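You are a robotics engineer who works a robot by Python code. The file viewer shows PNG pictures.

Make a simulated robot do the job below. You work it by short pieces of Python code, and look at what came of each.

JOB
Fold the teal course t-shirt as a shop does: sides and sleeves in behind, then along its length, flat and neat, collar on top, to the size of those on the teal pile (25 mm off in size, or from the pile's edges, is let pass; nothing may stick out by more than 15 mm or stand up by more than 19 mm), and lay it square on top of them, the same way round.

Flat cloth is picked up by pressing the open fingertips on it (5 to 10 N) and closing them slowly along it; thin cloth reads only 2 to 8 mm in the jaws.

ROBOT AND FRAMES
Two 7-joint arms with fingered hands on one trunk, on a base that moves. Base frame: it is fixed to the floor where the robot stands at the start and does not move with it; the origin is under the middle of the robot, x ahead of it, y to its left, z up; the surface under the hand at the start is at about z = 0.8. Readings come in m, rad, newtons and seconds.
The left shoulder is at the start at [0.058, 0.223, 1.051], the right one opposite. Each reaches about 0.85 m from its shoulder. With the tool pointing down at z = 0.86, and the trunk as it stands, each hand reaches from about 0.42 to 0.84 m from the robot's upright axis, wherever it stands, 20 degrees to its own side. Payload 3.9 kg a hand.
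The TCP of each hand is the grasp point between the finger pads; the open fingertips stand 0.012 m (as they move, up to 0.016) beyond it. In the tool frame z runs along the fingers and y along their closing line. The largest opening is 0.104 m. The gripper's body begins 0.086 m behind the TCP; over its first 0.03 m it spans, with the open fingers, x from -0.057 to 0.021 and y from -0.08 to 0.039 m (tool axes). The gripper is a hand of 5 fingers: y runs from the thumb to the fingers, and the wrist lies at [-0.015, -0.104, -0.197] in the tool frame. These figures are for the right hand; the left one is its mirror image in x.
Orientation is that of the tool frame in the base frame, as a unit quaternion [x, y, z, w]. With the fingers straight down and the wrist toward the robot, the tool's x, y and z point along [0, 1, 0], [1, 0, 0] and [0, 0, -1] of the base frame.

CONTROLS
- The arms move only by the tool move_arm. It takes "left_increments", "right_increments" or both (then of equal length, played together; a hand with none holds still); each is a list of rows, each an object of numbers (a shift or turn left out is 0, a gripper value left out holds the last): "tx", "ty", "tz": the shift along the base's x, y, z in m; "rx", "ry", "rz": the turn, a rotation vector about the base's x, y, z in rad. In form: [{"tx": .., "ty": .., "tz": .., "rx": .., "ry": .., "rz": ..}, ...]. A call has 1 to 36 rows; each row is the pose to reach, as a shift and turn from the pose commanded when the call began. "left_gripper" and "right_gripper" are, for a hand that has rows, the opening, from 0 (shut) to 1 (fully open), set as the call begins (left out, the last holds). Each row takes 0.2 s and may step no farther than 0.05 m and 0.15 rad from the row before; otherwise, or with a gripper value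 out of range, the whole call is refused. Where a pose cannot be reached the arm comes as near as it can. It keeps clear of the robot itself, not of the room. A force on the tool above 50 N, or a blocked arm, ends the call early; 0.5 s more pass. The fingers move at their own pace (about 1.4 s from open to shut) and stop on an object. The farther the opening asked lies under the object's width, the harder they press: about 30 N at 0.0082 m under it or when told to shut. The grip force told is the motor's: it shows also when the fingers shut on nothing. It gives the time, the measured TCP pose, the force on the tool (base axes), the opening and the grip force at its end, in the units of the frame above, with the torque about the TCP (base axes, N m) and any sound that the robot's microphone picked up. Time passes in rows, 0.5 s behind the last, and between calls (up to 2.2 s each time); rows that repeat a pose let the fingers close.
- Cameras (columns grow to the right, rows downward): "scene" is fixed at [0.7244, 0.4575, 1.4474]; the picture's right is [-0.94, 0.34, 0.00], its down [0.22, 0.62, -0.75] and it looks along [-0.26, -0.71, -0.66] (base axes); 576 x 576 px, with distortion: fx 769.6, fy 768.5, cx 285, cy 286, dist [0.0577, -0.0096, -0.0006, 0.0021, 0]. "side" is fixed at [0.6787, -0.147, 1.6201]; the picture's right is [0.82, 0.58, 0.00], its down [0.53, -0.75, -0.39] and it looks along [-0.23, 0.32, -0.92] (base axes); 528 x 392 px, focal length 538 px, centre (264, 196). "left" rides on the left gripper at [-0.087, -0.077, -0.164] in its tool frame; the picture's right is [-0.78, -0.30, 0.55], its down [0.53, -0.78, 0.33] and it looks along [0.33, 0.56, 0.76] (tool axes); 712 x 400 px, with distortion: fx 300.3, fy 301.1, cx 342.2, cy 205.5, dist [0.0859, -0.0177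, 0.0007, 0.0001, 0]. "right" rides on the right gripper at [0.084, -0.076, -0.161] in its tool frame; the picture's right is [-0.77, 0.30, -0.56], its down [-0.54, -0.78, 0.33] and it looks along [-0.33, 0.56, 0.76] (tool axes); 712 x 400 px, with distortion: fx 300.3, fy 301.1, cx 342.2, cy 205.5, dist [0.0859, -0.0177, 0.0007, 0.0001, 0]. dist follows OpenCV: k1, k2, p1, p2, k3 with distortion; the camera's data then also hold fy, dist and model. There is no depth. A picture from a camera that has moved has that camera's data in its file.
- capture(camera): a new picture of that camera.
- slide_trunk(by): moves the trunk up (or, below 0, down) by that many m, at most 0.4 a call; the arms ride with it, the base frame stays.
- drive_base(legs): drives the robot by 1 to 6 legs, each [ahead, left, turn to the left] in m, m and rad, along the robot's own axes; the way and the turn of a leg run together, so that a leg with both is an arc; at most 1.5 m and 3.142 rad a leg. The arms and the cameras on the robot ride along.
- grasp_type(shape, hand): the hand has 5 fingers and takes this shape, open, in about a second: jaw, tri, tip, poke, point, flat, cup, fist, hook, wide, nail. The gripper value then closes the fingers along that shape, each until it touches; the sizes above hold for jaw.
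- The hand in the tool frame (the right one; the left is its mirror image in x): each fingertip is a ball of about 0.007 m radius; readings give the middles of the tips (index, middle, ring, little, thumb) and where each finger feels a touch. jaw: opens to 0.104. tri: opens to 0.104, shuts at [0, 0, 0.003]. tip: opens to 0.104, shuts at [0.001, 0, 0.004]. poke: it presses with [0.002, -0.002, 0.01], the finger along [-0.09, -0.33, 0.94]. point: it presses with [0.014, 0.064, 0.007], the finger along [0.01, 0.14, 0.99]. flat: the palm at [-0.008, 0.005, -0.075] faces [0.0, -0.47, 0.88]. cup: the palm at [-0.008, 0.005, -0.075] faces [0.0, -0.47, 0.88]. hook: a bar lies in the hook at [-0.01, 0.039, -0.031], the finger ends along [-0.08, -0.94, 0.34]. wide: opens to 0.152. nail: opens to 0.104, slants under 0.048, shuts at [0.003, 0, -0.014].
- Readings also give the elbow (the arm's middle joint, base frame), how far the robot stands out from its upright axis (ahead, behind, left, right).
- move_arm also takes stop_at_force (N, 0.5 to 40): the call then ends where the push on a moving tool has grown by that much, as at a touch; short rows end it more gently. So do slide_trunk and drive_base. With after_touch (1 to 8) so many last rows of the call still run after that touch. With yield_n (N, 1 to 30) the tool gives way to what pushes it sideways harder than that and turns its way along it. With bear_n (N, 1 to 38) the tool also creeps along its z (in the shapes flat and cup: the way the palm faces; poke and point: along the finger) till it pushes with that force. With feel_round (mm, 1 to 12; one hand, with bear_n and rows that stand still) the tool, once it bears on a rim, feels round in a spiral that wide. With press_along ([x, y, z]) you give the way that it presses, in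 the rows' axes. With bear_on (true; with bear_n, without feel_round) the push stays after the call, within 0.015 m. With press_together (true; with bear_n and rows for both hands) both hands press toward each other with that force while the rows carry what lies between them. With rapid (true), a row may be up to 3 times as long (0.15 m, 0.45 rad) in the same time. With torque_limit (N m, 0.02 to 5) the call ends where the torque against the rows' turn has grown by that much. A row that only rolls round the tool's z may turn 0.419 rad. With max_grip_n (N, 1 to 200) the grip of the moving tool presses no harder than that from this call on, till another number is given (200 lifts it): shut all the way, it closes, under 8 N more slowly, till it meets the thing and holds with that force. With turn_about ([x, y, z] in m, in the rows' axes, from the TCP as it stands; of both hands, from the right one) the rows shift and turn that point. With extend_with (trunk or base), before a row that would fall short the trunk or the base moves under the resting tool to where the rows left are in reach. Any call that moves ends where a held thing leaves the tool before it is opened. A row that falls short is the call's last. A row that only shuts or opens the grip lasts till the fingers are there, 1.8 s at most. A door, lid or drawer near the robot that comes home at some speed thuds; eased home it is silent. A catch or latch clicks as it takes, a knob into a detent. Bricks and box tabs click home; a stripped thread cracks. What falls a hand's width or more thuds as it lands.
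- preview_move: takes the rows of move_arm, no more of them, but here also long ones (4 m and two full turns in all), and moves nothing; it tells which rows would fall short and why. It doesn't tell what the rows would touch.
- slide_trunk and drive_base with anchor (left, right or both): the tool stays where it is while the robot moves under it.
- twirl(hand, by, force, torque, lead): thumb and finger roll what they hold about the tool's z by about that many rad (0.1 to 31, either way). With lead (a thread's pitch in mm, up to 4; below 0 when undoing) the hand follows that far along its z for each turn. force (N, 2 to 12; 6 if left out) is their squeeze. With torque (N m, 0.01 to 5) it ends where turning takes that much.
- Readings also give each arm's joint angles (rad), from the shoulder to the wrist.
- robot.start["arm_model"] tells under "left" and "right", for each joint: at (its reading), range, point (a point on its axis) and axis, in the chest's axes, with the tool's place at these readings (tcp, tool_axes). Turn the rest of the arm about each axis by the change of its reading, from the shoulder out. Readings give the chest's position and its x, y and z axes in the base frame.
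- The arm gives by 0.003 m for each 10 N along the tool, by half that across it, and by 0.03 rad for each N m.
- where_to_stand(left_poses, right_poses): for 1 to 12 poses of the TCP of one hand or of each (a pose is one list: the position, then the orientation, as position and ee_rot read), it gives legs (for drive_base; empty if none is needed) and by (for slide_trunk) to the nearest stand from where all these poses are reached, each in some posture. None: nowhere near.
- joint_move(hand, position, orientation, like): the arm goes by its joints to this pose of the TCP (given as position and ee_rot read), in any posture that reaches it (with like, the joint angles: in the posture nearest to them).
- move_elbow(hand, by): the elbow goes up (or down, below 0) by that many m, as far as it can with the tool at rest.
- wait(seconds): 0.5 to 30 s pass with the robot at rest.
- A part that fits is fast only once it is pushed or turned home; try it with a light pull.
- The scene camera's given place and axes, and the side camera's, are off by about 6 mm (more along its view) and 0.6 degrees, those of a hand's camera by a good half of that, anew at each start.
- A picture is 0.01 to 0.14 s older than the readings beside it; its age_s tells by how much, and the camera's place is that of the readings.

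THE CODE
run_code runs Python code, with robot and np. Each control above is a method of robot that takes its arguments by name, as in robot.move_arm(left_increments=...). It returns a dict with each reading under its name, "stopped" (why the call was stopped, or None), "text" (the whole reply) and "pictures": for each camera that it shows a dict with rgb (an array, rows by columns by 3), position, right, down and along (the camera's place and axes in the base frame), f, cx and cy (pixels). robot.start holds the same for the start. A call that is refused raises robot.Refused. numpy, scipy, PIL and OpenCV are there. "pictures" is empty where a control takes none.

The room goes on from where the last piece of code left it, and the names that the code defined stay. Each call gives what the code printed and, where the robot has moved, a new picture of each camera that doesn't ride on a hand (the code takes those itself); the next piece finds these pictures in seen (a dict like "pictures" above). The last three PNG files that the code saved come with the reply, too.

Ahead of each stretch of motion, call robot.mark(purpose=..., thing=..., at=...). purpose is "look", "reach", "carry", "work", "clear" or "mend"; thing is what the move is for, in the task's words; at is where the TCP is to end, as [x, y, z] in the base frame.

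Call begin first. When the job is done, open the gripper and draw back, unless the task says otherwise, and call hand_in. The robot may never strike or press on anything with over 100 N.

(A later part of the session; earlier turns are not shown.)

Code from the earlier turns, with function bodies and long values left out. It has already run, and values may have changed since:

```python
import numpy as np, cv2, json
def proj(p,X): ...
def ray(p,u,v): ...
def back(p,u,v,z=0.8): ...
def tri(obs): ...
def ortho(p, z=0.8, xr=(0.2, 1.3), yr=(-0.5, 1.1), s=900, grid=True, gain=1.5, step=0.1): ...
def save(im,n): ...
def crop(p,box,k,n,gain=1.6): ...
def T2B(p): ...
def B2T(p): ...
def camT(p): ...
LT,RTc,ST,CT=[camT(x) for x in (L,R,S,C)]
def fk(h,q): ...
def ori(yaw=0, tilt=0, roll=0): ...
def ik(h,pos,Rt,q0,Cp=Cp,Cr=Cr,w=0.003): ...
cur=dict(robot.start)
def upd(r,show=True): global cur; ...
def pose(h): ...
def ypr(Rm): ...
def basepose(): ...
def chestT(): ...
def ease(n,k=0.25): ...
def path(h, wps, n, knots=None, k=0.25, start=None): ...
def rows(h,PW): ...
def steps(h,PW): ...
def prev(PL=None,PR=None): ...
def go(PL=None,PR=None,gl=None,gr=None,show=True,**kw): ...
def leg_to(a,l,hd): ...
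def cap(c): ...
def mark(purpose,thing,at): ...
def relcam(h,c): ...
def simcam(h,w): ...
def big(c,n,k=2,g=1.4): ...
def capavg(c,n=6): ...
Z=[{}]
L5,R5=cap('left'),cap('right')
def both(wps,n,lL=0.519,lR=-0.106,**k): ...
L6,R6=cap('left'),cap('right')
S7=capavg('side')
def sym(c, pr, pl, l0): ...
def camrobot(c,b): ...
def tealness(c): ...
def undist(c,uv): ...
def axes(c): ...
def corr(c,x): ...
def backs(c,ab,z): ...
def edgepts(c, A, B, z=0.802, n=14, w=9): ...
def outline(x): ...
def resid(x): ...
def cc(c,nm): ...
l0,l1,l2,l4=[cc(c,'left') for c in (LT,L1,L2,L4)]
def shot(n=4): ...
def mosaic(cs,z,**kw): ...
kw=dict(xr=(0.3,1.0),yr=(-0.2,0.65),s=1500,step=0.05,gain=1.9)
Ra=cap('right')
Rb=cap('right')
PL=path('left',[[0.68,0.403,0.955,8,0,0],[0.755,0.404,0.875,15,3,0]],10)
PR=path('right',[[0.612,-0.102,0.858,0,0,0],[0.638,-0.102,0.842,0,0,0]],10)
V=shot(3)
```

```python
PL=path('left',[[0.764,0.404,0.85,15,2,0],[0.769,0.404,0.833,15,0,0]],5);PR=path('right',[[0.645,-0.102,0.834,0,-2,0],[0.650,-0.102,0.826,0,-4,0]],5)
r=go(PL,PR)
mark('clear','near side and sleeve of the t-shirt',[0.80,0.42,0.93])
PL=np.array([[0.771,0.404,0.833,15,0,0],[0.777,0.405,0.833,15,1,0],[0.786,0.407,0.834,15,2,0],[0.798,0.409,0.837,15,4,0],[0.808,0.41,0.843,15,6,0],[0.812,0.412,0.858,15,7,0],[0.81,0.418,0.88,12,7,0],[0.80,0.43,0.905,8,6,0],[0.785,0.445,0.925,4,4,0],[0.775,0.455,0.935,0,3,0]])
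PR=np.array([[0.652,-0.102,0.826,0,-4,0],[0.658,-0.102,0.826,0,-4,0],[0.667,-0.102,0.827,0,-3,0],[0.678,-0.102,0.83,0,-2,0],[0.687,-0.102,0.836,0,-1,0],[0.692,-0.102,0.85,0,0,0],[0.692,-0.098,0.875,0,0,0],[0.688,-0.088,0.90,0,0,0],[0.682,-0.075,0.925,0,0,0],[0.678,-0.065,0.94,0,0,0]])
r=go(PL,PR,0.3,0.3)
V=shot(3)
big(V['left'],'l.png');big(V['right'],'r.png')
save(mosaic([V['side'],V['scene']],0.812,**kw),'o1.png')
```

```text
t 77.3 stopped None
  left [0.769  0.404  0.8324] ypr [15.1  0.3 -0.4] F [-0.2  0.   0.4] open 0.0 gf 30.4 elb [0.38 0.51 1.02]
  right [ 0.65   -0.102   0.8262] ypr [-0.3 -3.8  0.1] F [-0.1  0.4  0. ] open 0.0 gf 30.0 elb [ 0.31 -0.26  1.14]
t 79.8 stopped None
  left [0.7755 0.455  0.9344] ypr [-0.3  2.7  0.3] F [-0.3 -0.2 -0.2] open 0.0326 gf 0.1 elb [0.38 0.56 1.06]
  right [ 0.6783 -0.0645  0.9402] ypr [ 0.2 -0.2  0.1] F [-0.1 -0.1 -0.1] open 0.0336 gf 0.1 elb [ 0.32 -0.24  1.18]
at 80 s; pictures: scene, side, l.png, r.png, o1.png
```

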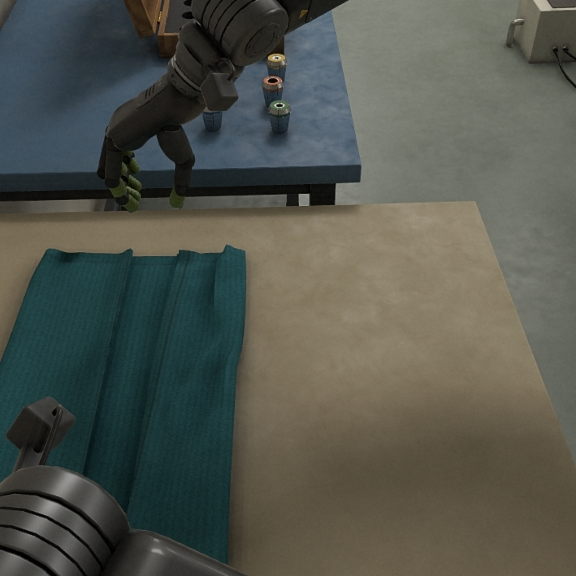

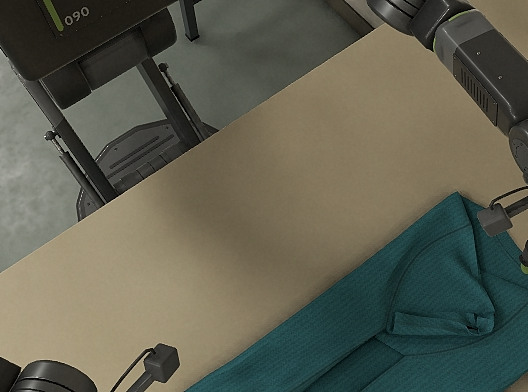

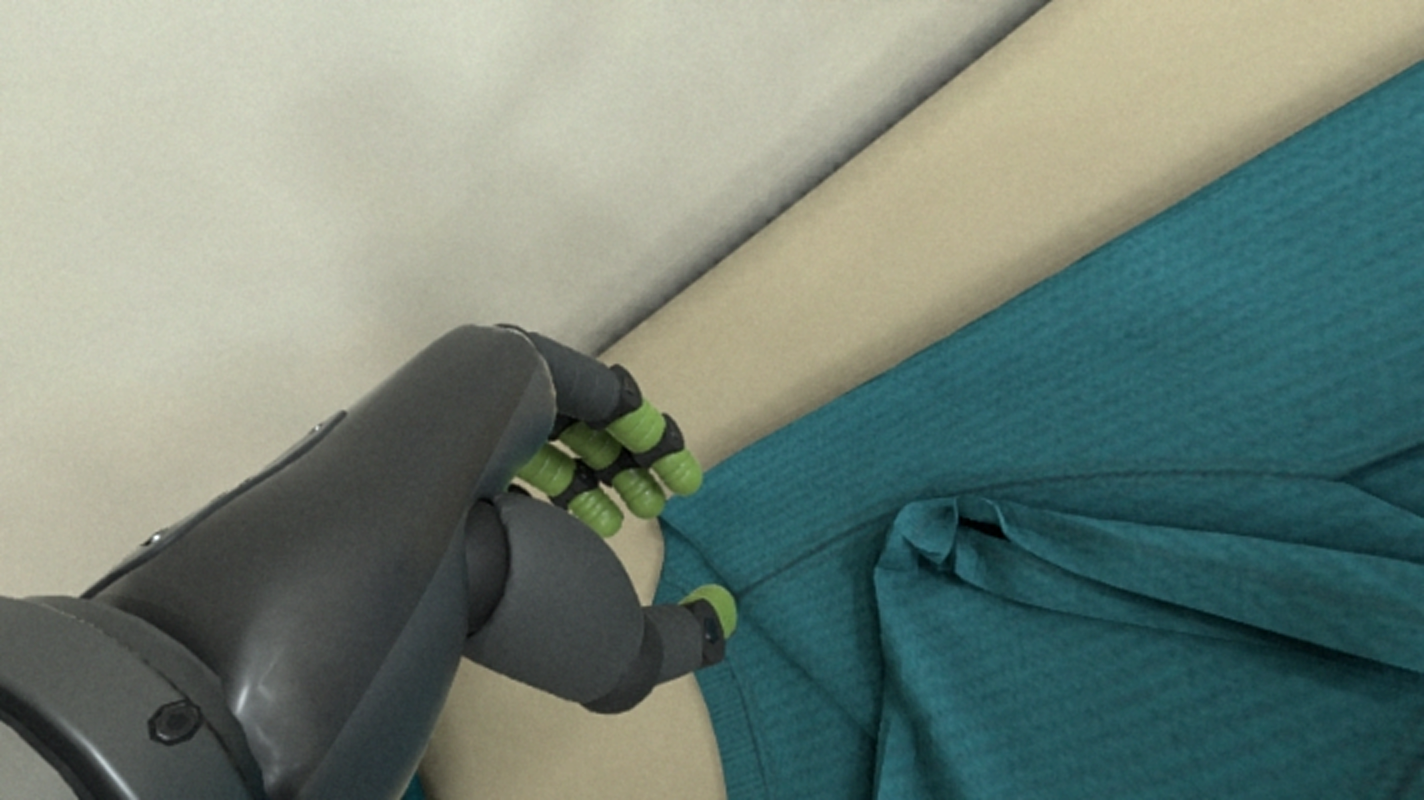

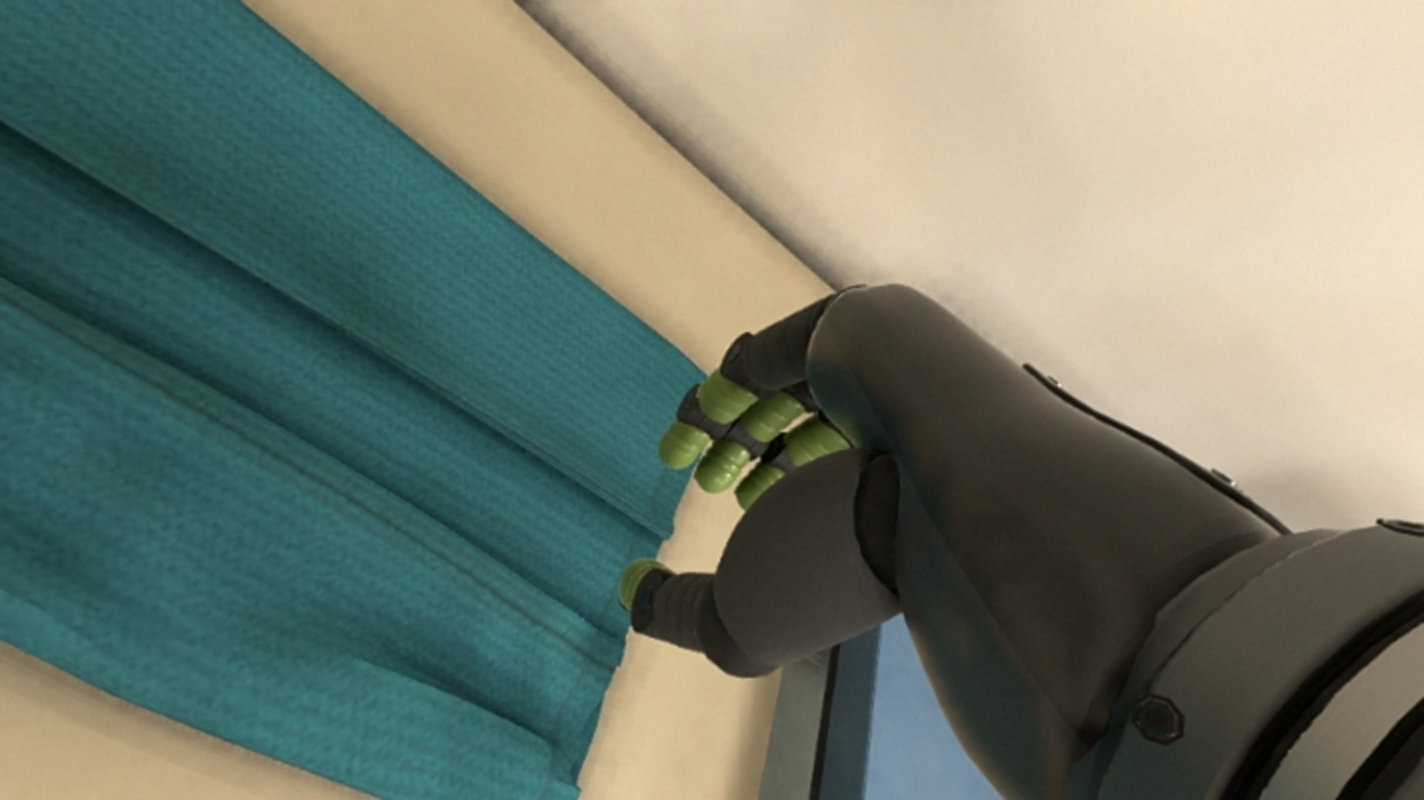

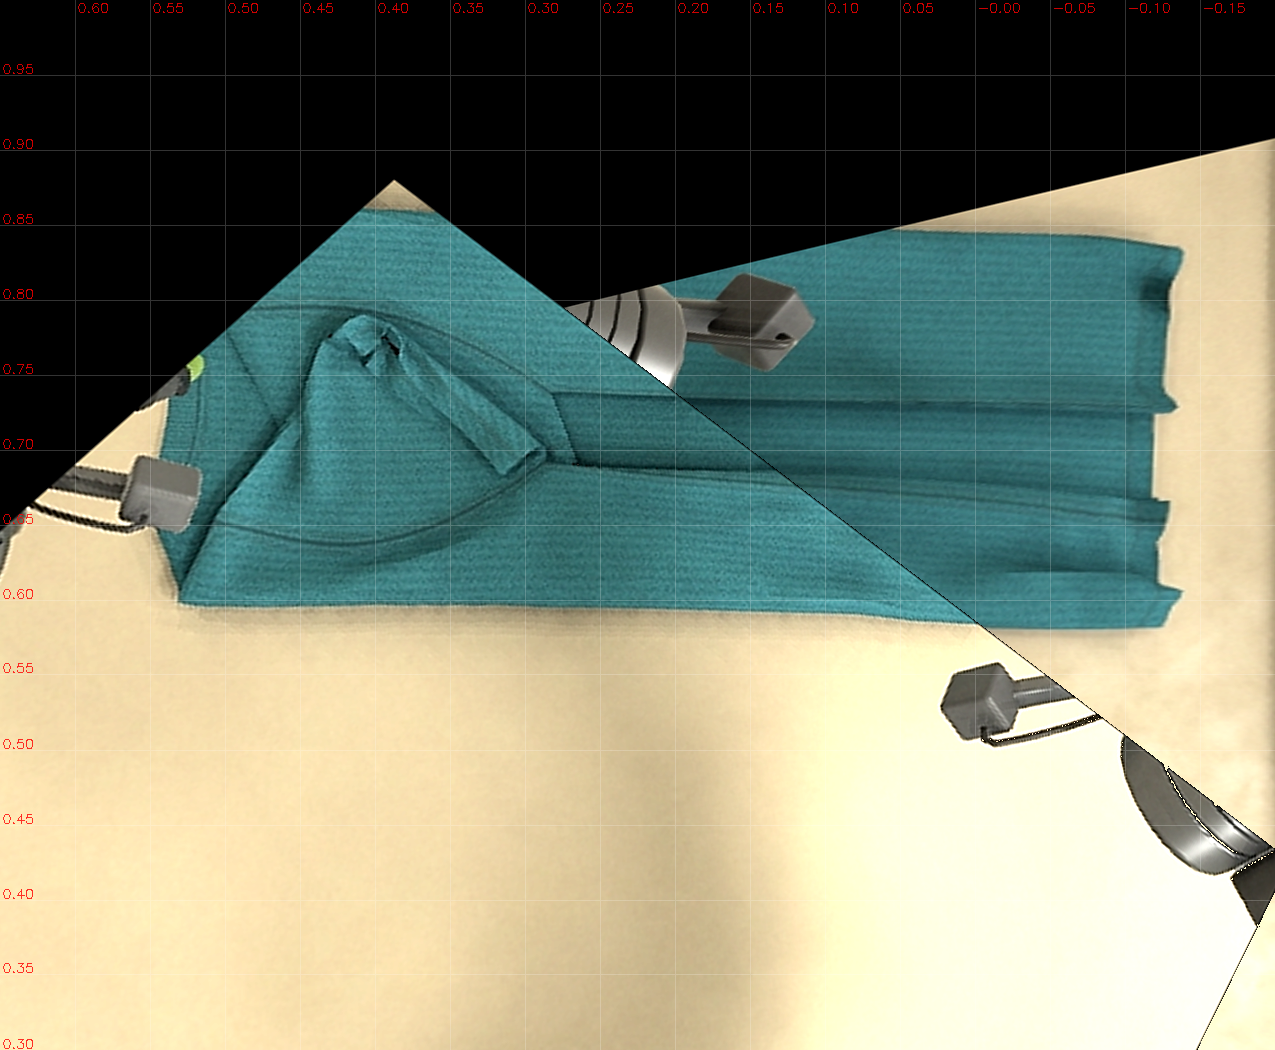

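```python
V=shot(8)
crop(V['left'],(400,200,712,400),4,'c1.png',2.0)
crop(V['side'],(370,250,528,380),8,'c2.png',2.6)
def sweep(c1,c2,xr,yr,s=1000,zs=np.arange(0.80,0.85,0.002),sig=7):
    cost=[]
    for z in zs:
        ims=[]
        for c in (c1,c2):
            g=ortho(c,z=z,xr=xr,yr=yr,s=s,grid=False,gain=1.5)[...,1].astype(np.float32)+1
            g=np.log(g); g=cv2.GaussianBlur(g,(0,0),1.3)-cv2.GaussianBlur(g,(0,0),5); ims.append(g)
        a,b=ims;G=lambda x:cv2.GaussianBlur(x,(0,0),sig)
        cost.append(G(a*b)/np.sqrt(G(a*a)*G(b*b)+1e-10))
    cost=np.array(cost); return zs[cost.argmax(0)],cost.max(0)
Zm,Q=sweep(V['left'],V['side'],(0.68,0.87),(0.28,0.5))
np.set_printoptions(linewidth=200)
print(np.where(Q>0.55,(Zm-0.8)*1000,-1)[5::10,5::10].round().astype(int))
```

```text
[[-1 -1 -1 -1 -1 -1 -1 -1 -1 -1 -1 -1 -1 -1 -1 -1 -1 -1 -1 -1 -1 -1]
 [-1 -1 -1 -1 -1 -1 -1 -1 -1 -1 -1 -1 -1 -1 -1 -1 -1 -1 -1 -1 -1 -1]
 [-1 -1 -1 -1 -1 -1 -1 -1 -1 -1 -1 -1 -1 -1 -1 -1 -1 -1 -1 -1 -1 -1]
 [-1 -1 -1 -1 -1 -1 -1 -1 -1 -1 -1 22 -1 -1 -1 -1 -1 -1 -1 -1 -1 -1]
 [-1 -1 -1 -1 -1 -1 -1 -1 -1 -1 20 20 20 20 -1 -1 -1 -1 -1 -1 -1 -1]
 [-1 -1 -1 -1 -1 -1 -1 -1 -1 20 20 20 20 18 18 -1 -1 -1 -1 -1 -1 -1]
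 [-1 -1 -1 -1 -1 -1 -1 20 22 40 40 -1 20 20 18 18 -1 -1 -1 -1 -1 -1]
 [-1 -1 -1 -1 -1 -1 22 22 26 38 36 34 -1 20 20 18 18 18 -1 -1 -1 -1]
 [-1 -1 -1 -1 -1 22 24 26 30 38 32 32 32 -1 20 18 18 18 18 -1 -1 -1]
 [-1 -1 -1 -1 22 22 26 26 30 32 30 32 32 32 -1 -1 18 18 18 16 16 -1]
 [-1 -1 -1 24 24 22 24 26 28 28 30 32 32 32 32 30 -1 18 18 16 16 14]
 [16 20 22 26 20 22 24 26 26 26 28 32 32 32 32 30 28 24 18 16 16 16]
 [24 22 22 24 20 22 22 26 26 26 28 30 32 34 34 32 28 28 26 18 16 14]
 [-1 22 22 22 20 22 24 28 30 28 26 26 28 32 32 32 30 28 28 28 -1 14]
 [-1 -1  8 14 18 22 26 30 36 -1 -1 26 28 30 32 30 30 30 30 28 -1 -1]
 [-1 -1 -1  4 14 20 24 30 -1 -1 -1 -1 -1 30 30 30 30 30 30 -1 -1 -1]
 [-1 -1 -1 -1 -1 -1 -1 -1 -1 -1 -1 -1 -1 -1 -1 30 30 30 -1 20 -1 -1]
 [-1 -1 -1 -1 -1 -1 -1 -1 -1 -1 -1 -1 -1 -1 -1 30 30 30 24 22 20 -1]
 [-1 -1 -1 -1 -1 -1 -1 -1 -1 -1 -1 -1 -1 -1 -1 -1 28 -1 22 22 22 -1]]
at 80 s; pictures: c1.png, c2.png
```

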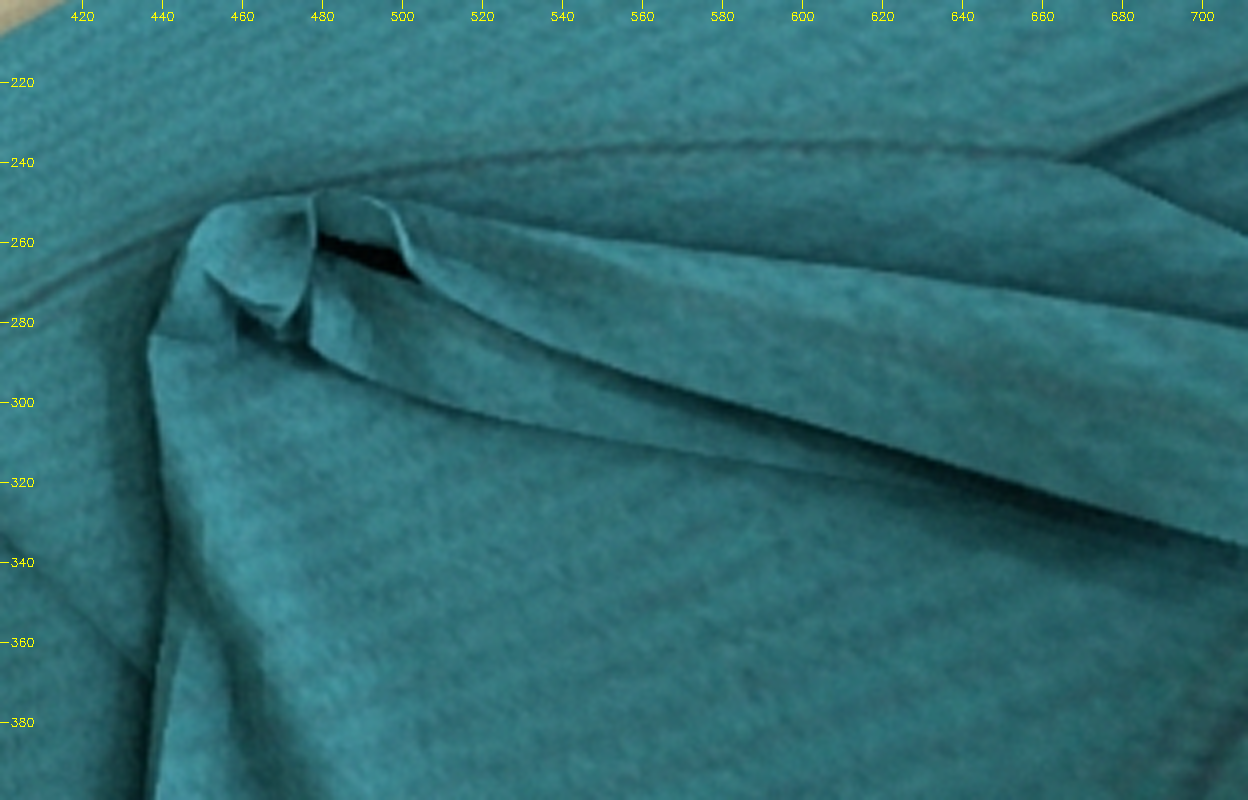

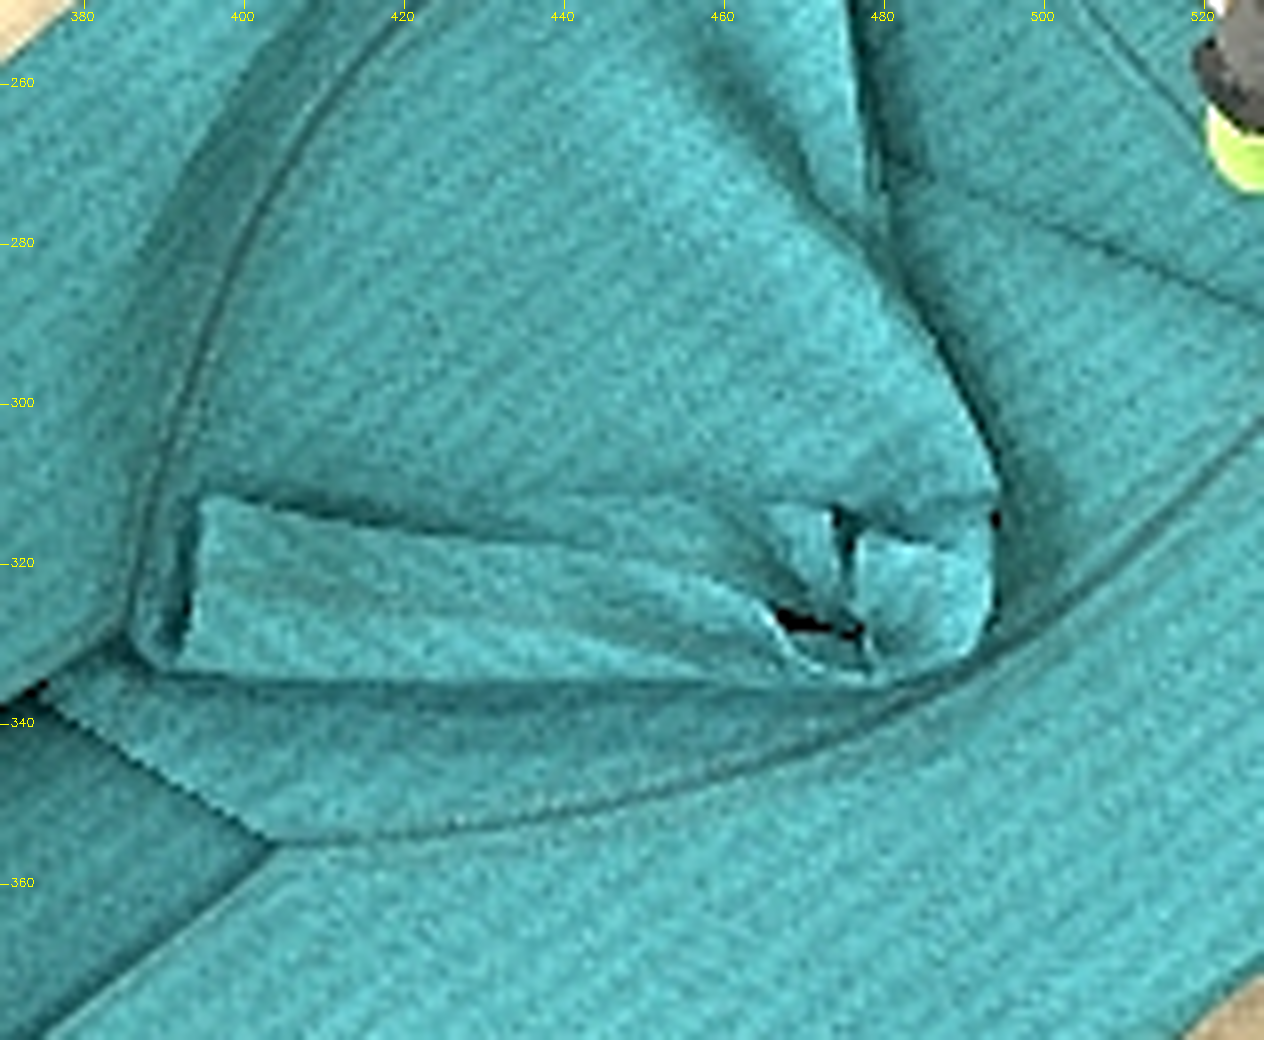

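```python
n=np.array([0.78,-0.63]);t=np.array([0.63,0.78])
s0=np.array([0.739,0.338])+0.018*t-0.054*n
mark('mend','turned cuff of the sleeve',[*s0,0.827])
PL=path('left',[[0.725,0.405,0.89,-30,3,0],[*s0,0.85,-39,3,0],[*s0,0.827,-39,3,0]],11)
print(steps('left',PL))
r=go(PL,None,0.06)
La=cap('left')
PL=np.array([[*(s0+n*d),z,-39,3,0] for d,z in [(0.007,.827),(0.0145,.827),(0.022,.827),(0.029,.827),(0.036,.827),(0.039,.828),(0.040,.836),(0.040,.852),(0.038,.875),(0.034,.895)]])
r=go(PL,None,0.72)
V=shot(4)
big(La,'l0.png');big(V['left'],'l.png');crop(V['side'],(370,230,528,390),6,'c2.png',2.6)
```

```text
(np.float64(0.019), 0.107)
t 82.9 stopped None
  left [0.7075 0.3869 0.8281] ypr [-38.7   3.1  -0.2] F [-0.1 -0.   0.3] open 0.0058 gf 0.1 elb [0.34 0.57 0.99]
  right [ 0.6781 -0.0646  0.94  ] ypr [ 0.2 -0.2  0.1] F [ 0.   0.2 -0.1] open 0.0336 gf 0.1 elb [ 0.32 -0.24  1.18]
t 85.4 stopped None
  left [0.735  0.364  0.8959] ypr [-39.2   3.   -0.1] F [0.4 0.2 0.1] open 0.0758 gf 0.0 elb [0.37 0.55 1.03]
  right [ 0.6781 -0.0648  0.94  ] ypr [ 0.2 -0.2  0.1] F [-0.1  0.1 -0.1] open 0.0336 gf 0.0 elb [ 0.32 -0.24  1.18]
at 85 s; pictures: scene, side, l0.png, l.png, c2.png
```

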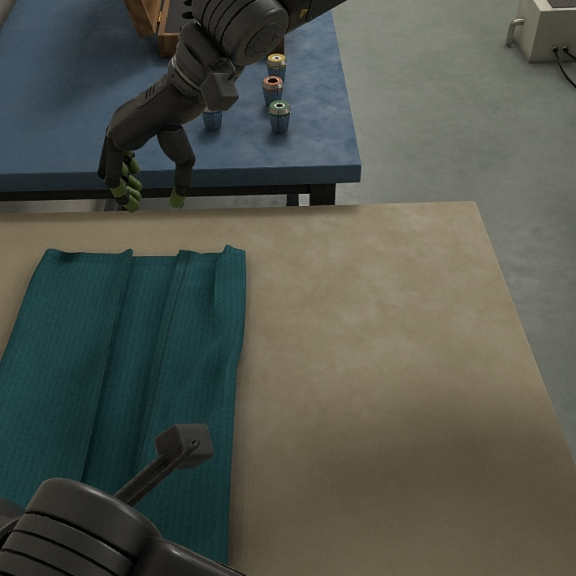

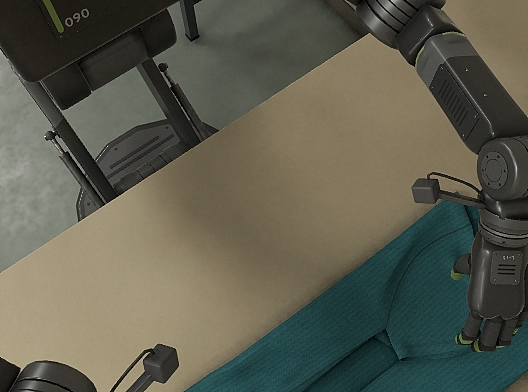

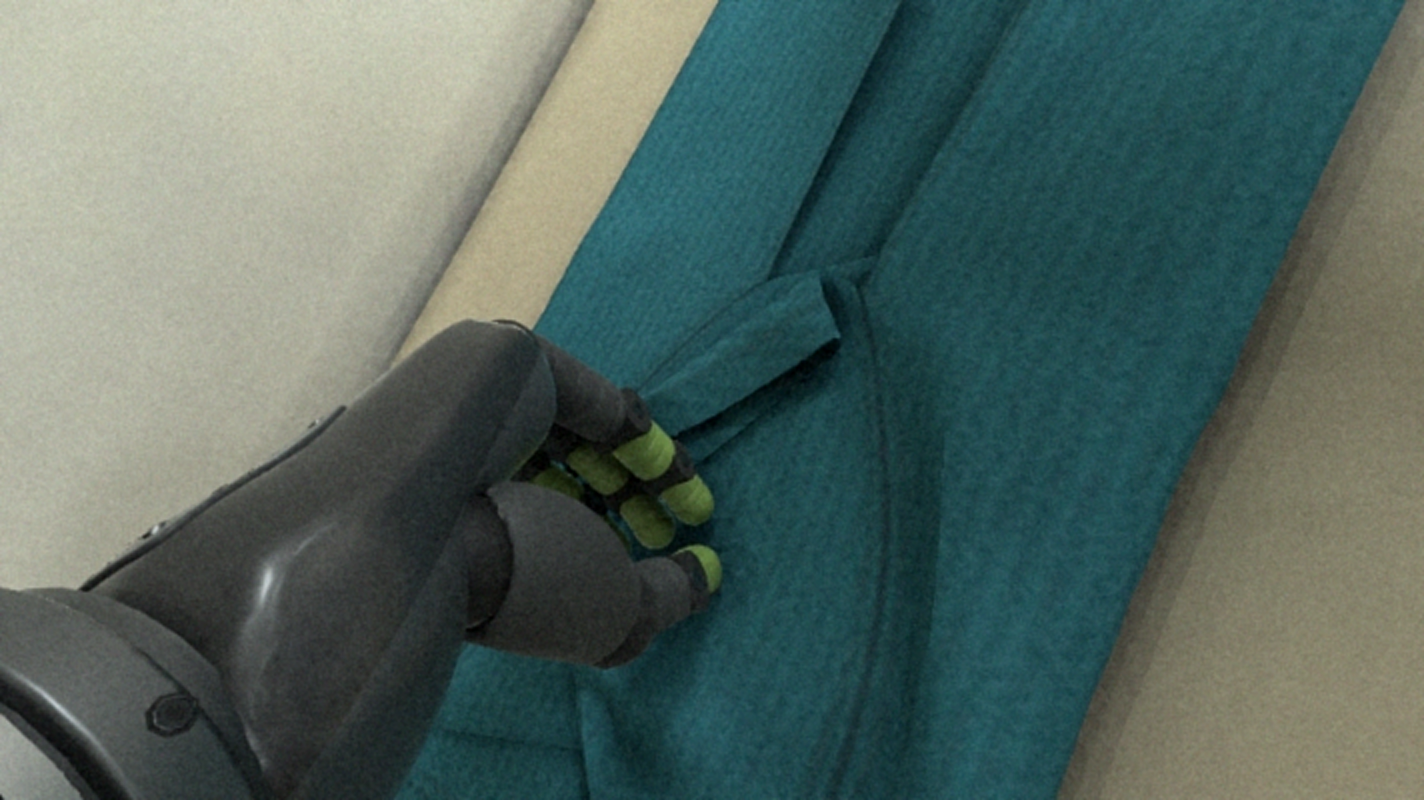

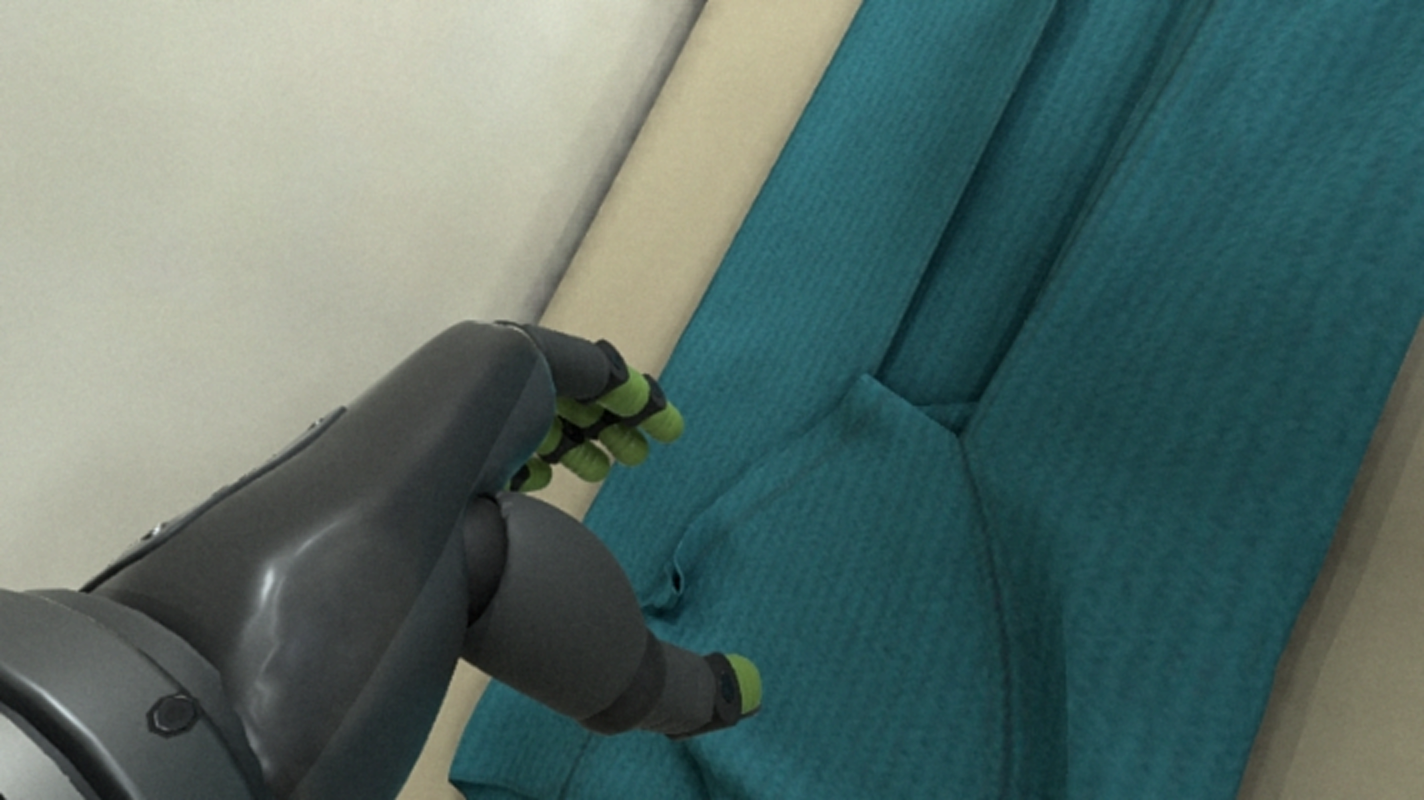

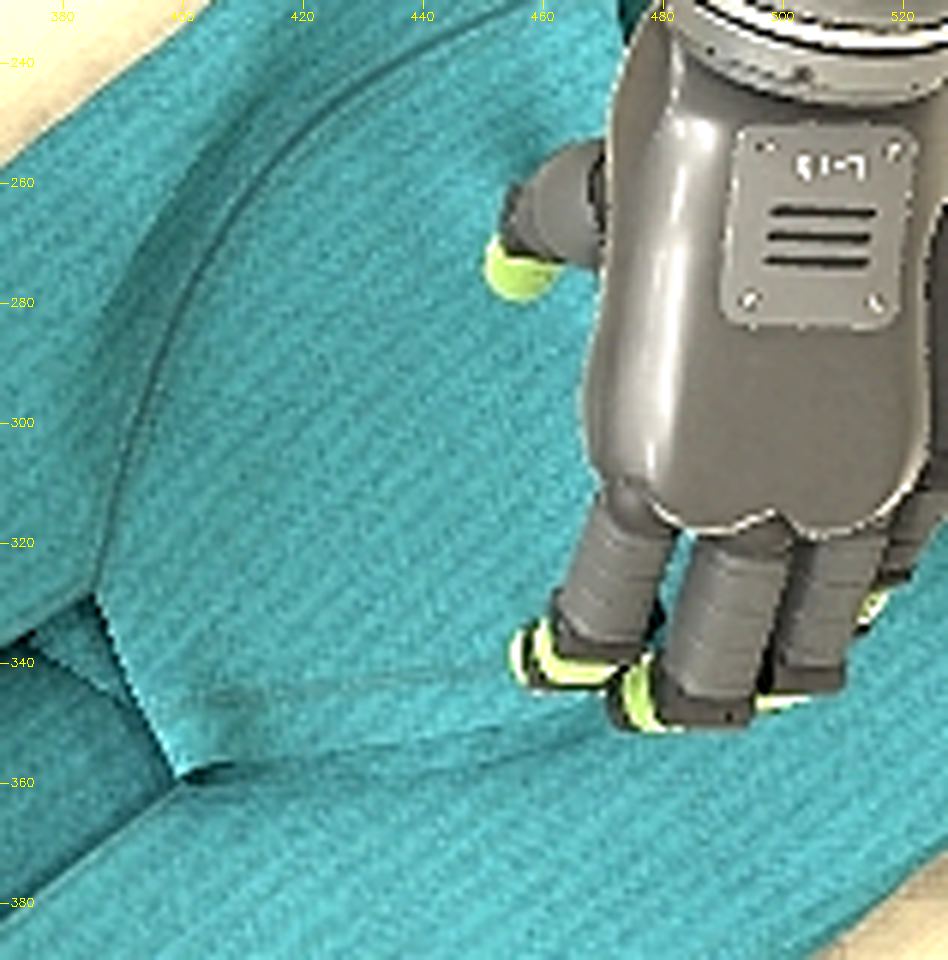

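```python
crop(V['left'],(290,230,400,340),8,'c1.png',2.0)
save(mosaic([V['left']],0.828,xr=(0.66,0.88),yr=(0.27,0.5),s=4000,step=0.02,gain=1.9),'o1.png')
```

```text
at 85 s; pictures: c1.png, o1.png
```

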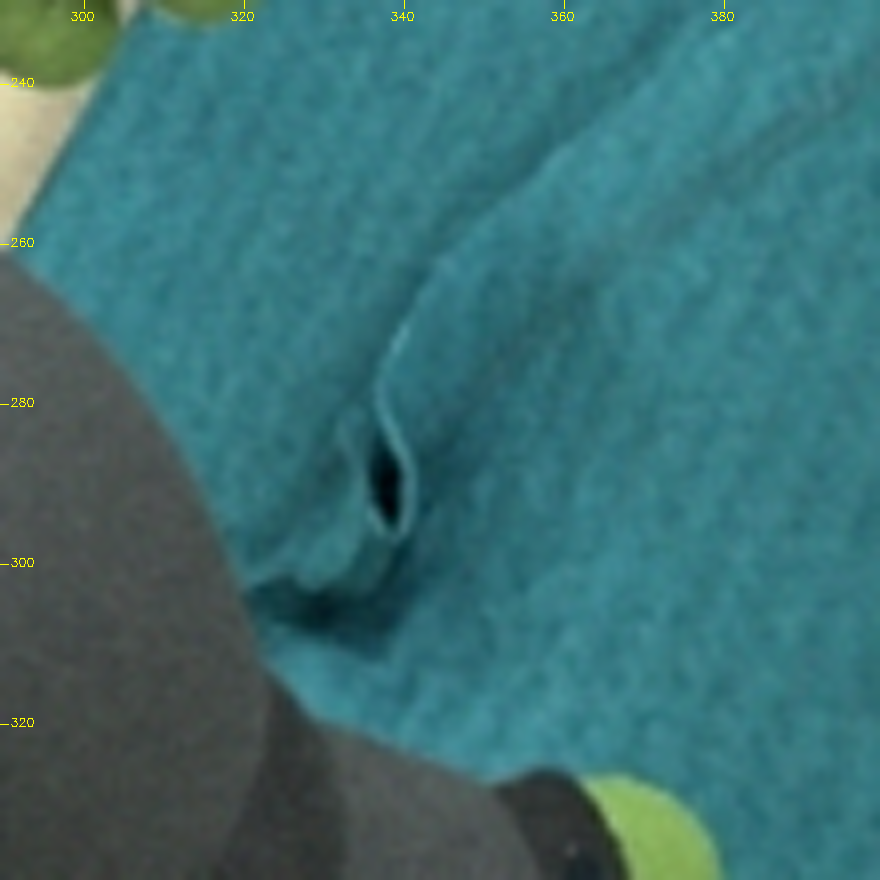

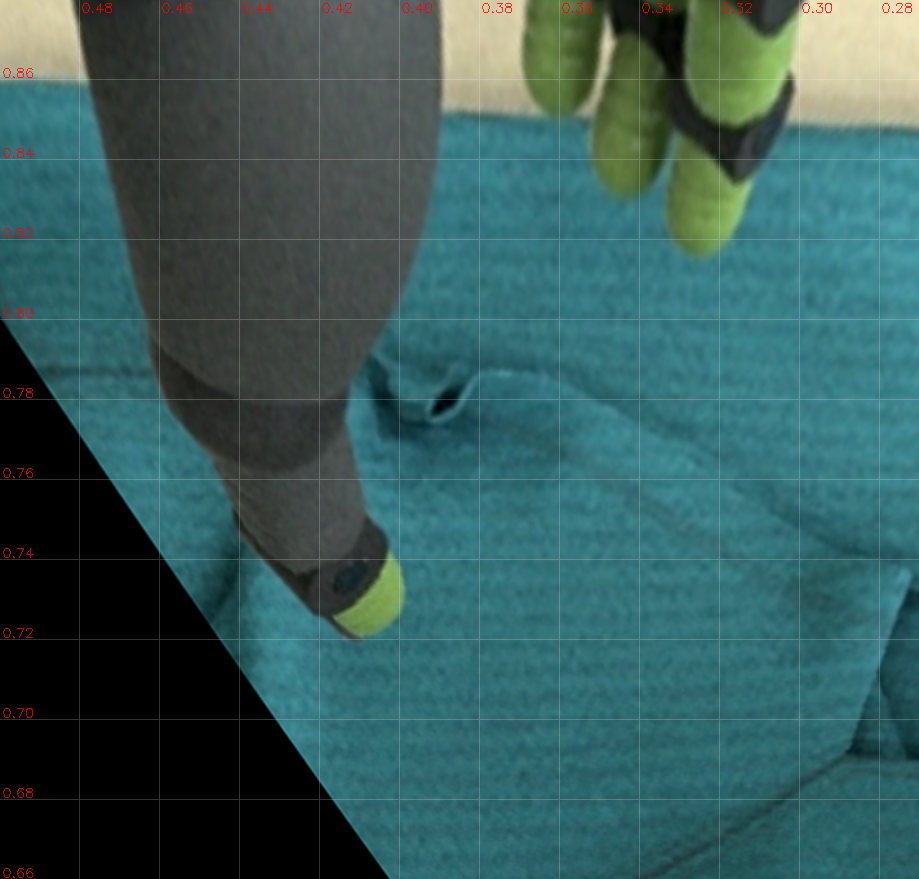

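```python
mark('mend','curled tip of the sleeve',[0.743,0.392,0.827])
PL=path('left',[[0.74,0.388,0.858,-10,3,0],[0.743,0.392,0.827,-4,3,0]],9)
print(steps('left',PL))
r=go(PL,None,0.06,show=False)
n=np.array([0.998,-0.07]);s0=np.array([0.743,0.392])
PL=np.array([[*(s0+n*d),z,-4,3,0] for d,z in [(0.007,.827),(0.0145,.827),(0.022,.827),(0.029,.827),(0.035,.827),(0.037,.829),(0.038,.84),(0.036,.862)]]+[[0.77,0.38,0.895,-4,3,0],[0.75,0.36,0.925,-4,3,0],[0.73,0.335,0.945,-4,2,0],[0.72,0.32,0.952,-4,2,0]])
print(steps('left',PL))
r=go(PL,None,0.68)
V=shot(6)
big(V['left'],'l.png');save(mosaic([V['side'],V['scene']],0.815,**kw),'o1.png')
```

```text
(np.float64(0.012), 0.121)
(np.float64(0.041), 0.017)
t 90.4 stopped None
  left [0.7199 0.3198 0.9522] ypr [-4.   2.1  0.1] F [-0.2  0.4 -0.4] open 0.0701 gf 0.1 elb [0.38 0.52 1.04]
  right [ 0.6783 -0.0649  0.9398] ypr [ 0.2 -0.3  0.2] F [0.1 0.1 0.1] open 0.0336 gf 0.1 elb [ 0.32 -0.24  1.18]
at 90 s; pictures: scene, side, l.png, o1.png
```

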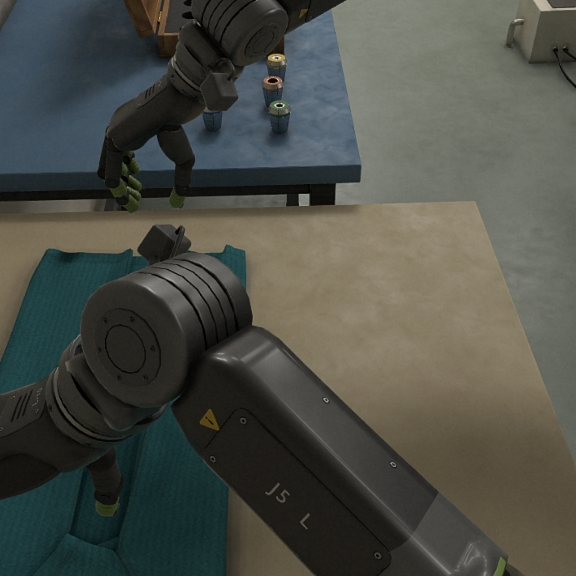

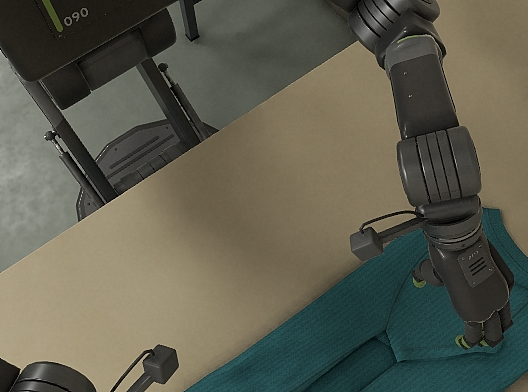

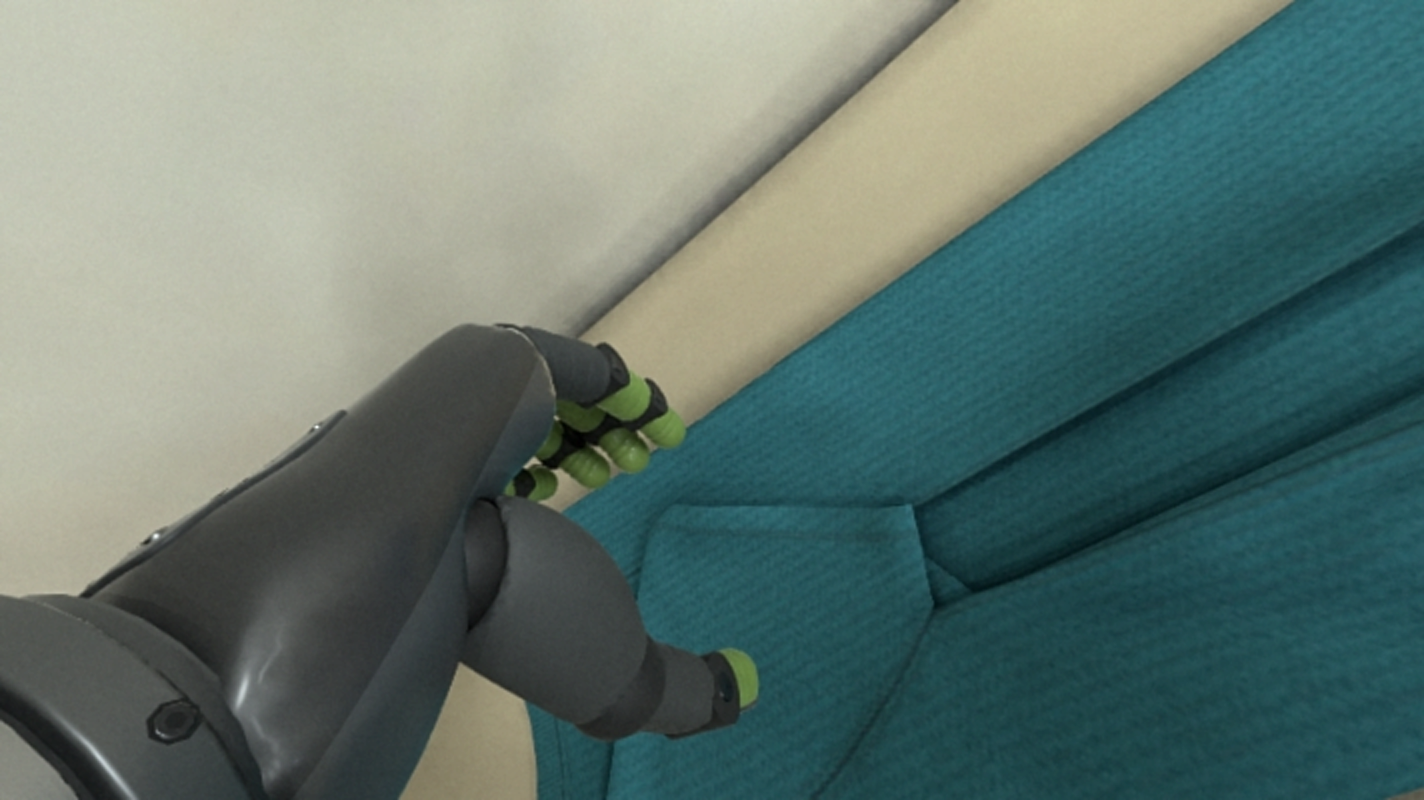

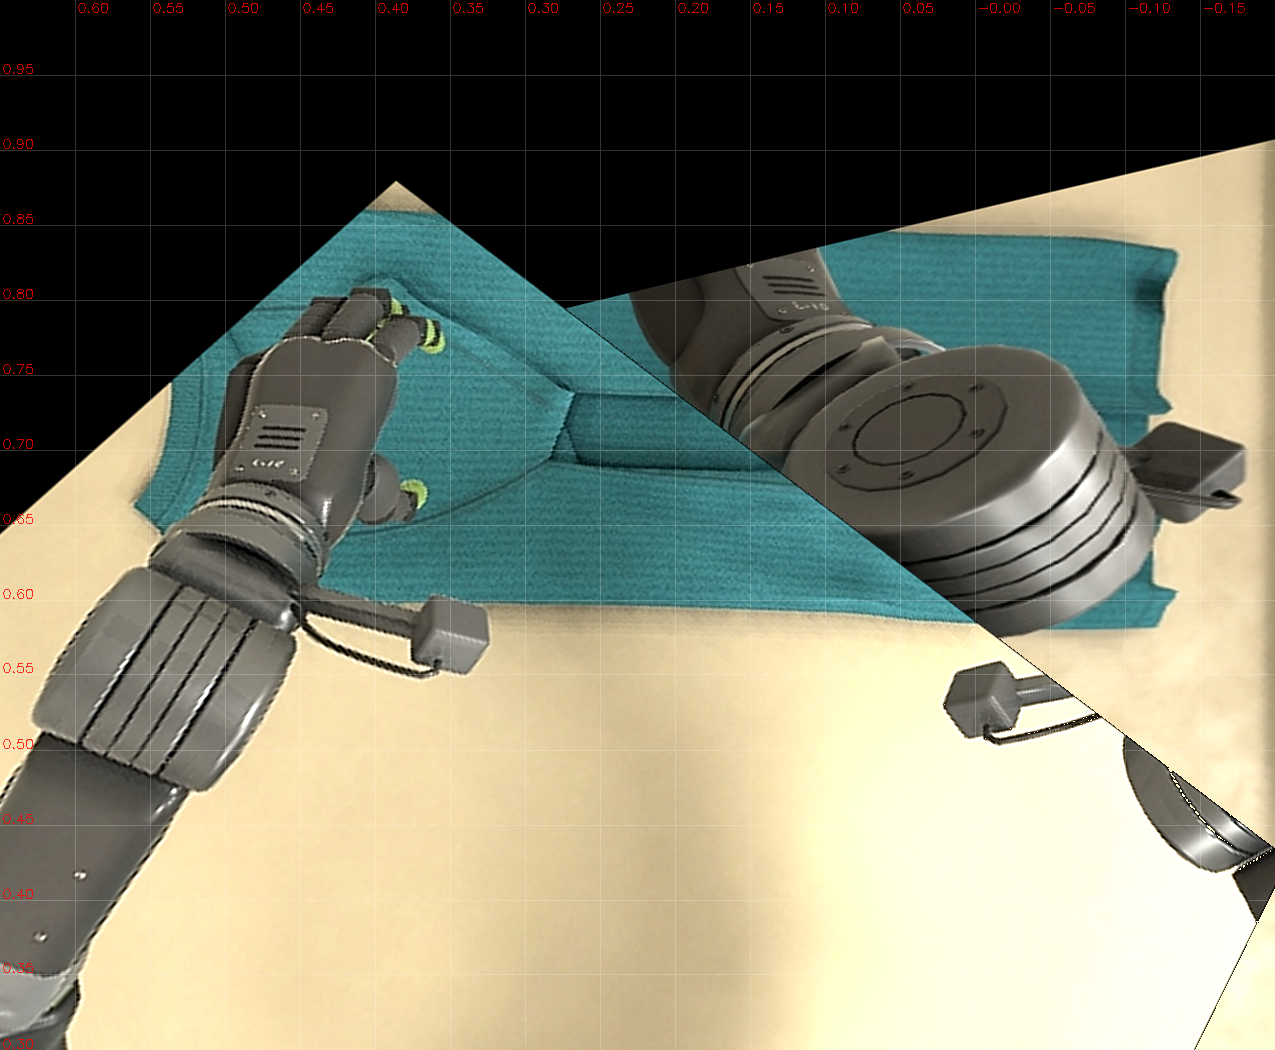

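```python
A=camrobot(cc(ST,'side'),[-0.0005,0.0008,17.4]);B=camrobot(cc(S7,'side'),[0,0.2085,-0.59])
for c,pts in ((A,[(105,142),(139,148),(165,166),(40,162)]),(B,[(72,225),(66,185),(96,130),(126,112),(158,106),(190,108),(215,121),(223,127)])):
    print([back(c,u,v,0.19)[:2].round(2).tolist() for u,v in pts])
s_=cc(ST,'side');print('wall foot',back(s_,338,8,0),back(s_,360,33,0),'skirt top',back(s_,358,12,0.1))
print('table end',[back(l2,u,v,0.8).round(3) for u,v in [(248,6),(165,141),(130,195),(85,260)]])
l5=cc(L5,'left');l6=cc(L6,'left')
print('corner',back(l1,128,225,0.8),back(l0,163,127,0.8),back(l6,320,329,0.8))
# the room's upright corner line from several views
def planeN(c,p,q): return np.cross(ray(c,*p),ray(c,*q))
cs=[(l0,(0,38.5),(163,126)),(l1,(0,191),(128,223)),(l6,(0,17),(178,189))]
M=[];b=[]
for c,p,q in cs:
    for uv in (p,q):
        d=ray(c,*uv)[:2];nn=np.array([d[1],-d[0]]);nn/=np.linalg.norm(nn);M.append(nn);b.append(nn@c['position'][:2]);print(np.degrees(np.arctan2(d[1],d[0])).round(2),c['position'][:2].round(3), 'l at a=1.04:',(c['position'][1]+d[1]/d[0]*(1.04-c['position'][0])).round(3))
print(np.linalg.lstsq(np.array(M),np.array(b),rcond=None)[0])
```

```text
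[[-0.18, 0.22], [-0.08, 0.27], [0.02, 0.26], [-0.29, 0.06]]
[[-0.06, -0.26], [-0.18, -0.22], [-0.29, -0.05], [-0.29, 0.05], [-0.25, 0.15], [-0.18, 0.22], [-0.1, 0.26], [-0.06, 0.27]]
wall foot [-3.24816927e-01  1.19171593e+00 -2.22044605e-16] [-0.18185343  1.17908601  0.        ] skirt top [-0.20403764  1.16755061  0.1       ]
table end [array([1.022, 1.173, 0.8  ]), array([0.593, 1.167, 0.8  ]), array([0.449, 1.163, 0.8  ]), array([0.293, 1.164, 0.8  ])]
corner [1.01990983 1.16581614 0.8       ] [1.0259378  1.16758746 0.8       ] [0.77932143 0.5965714  0.8       ]
51.98 [0.296 0.227] l at a=1.04: 1.179
52.02 [0.296 0.227] l at a=1.04: 1.181
50.9 [0.352 0.336] l at a=1.04: 1.183
50.85 [0.352 0.336] l at a=1.04: 1.182
32.95 [0.677 0.435] l at a=1.04: 0.67
41.52 [0.677 0.435] l at a=1.04: 0.756
[0.15371761 0.0566742 ]
at 90 s; pictures: none, as the robot has not moved
```

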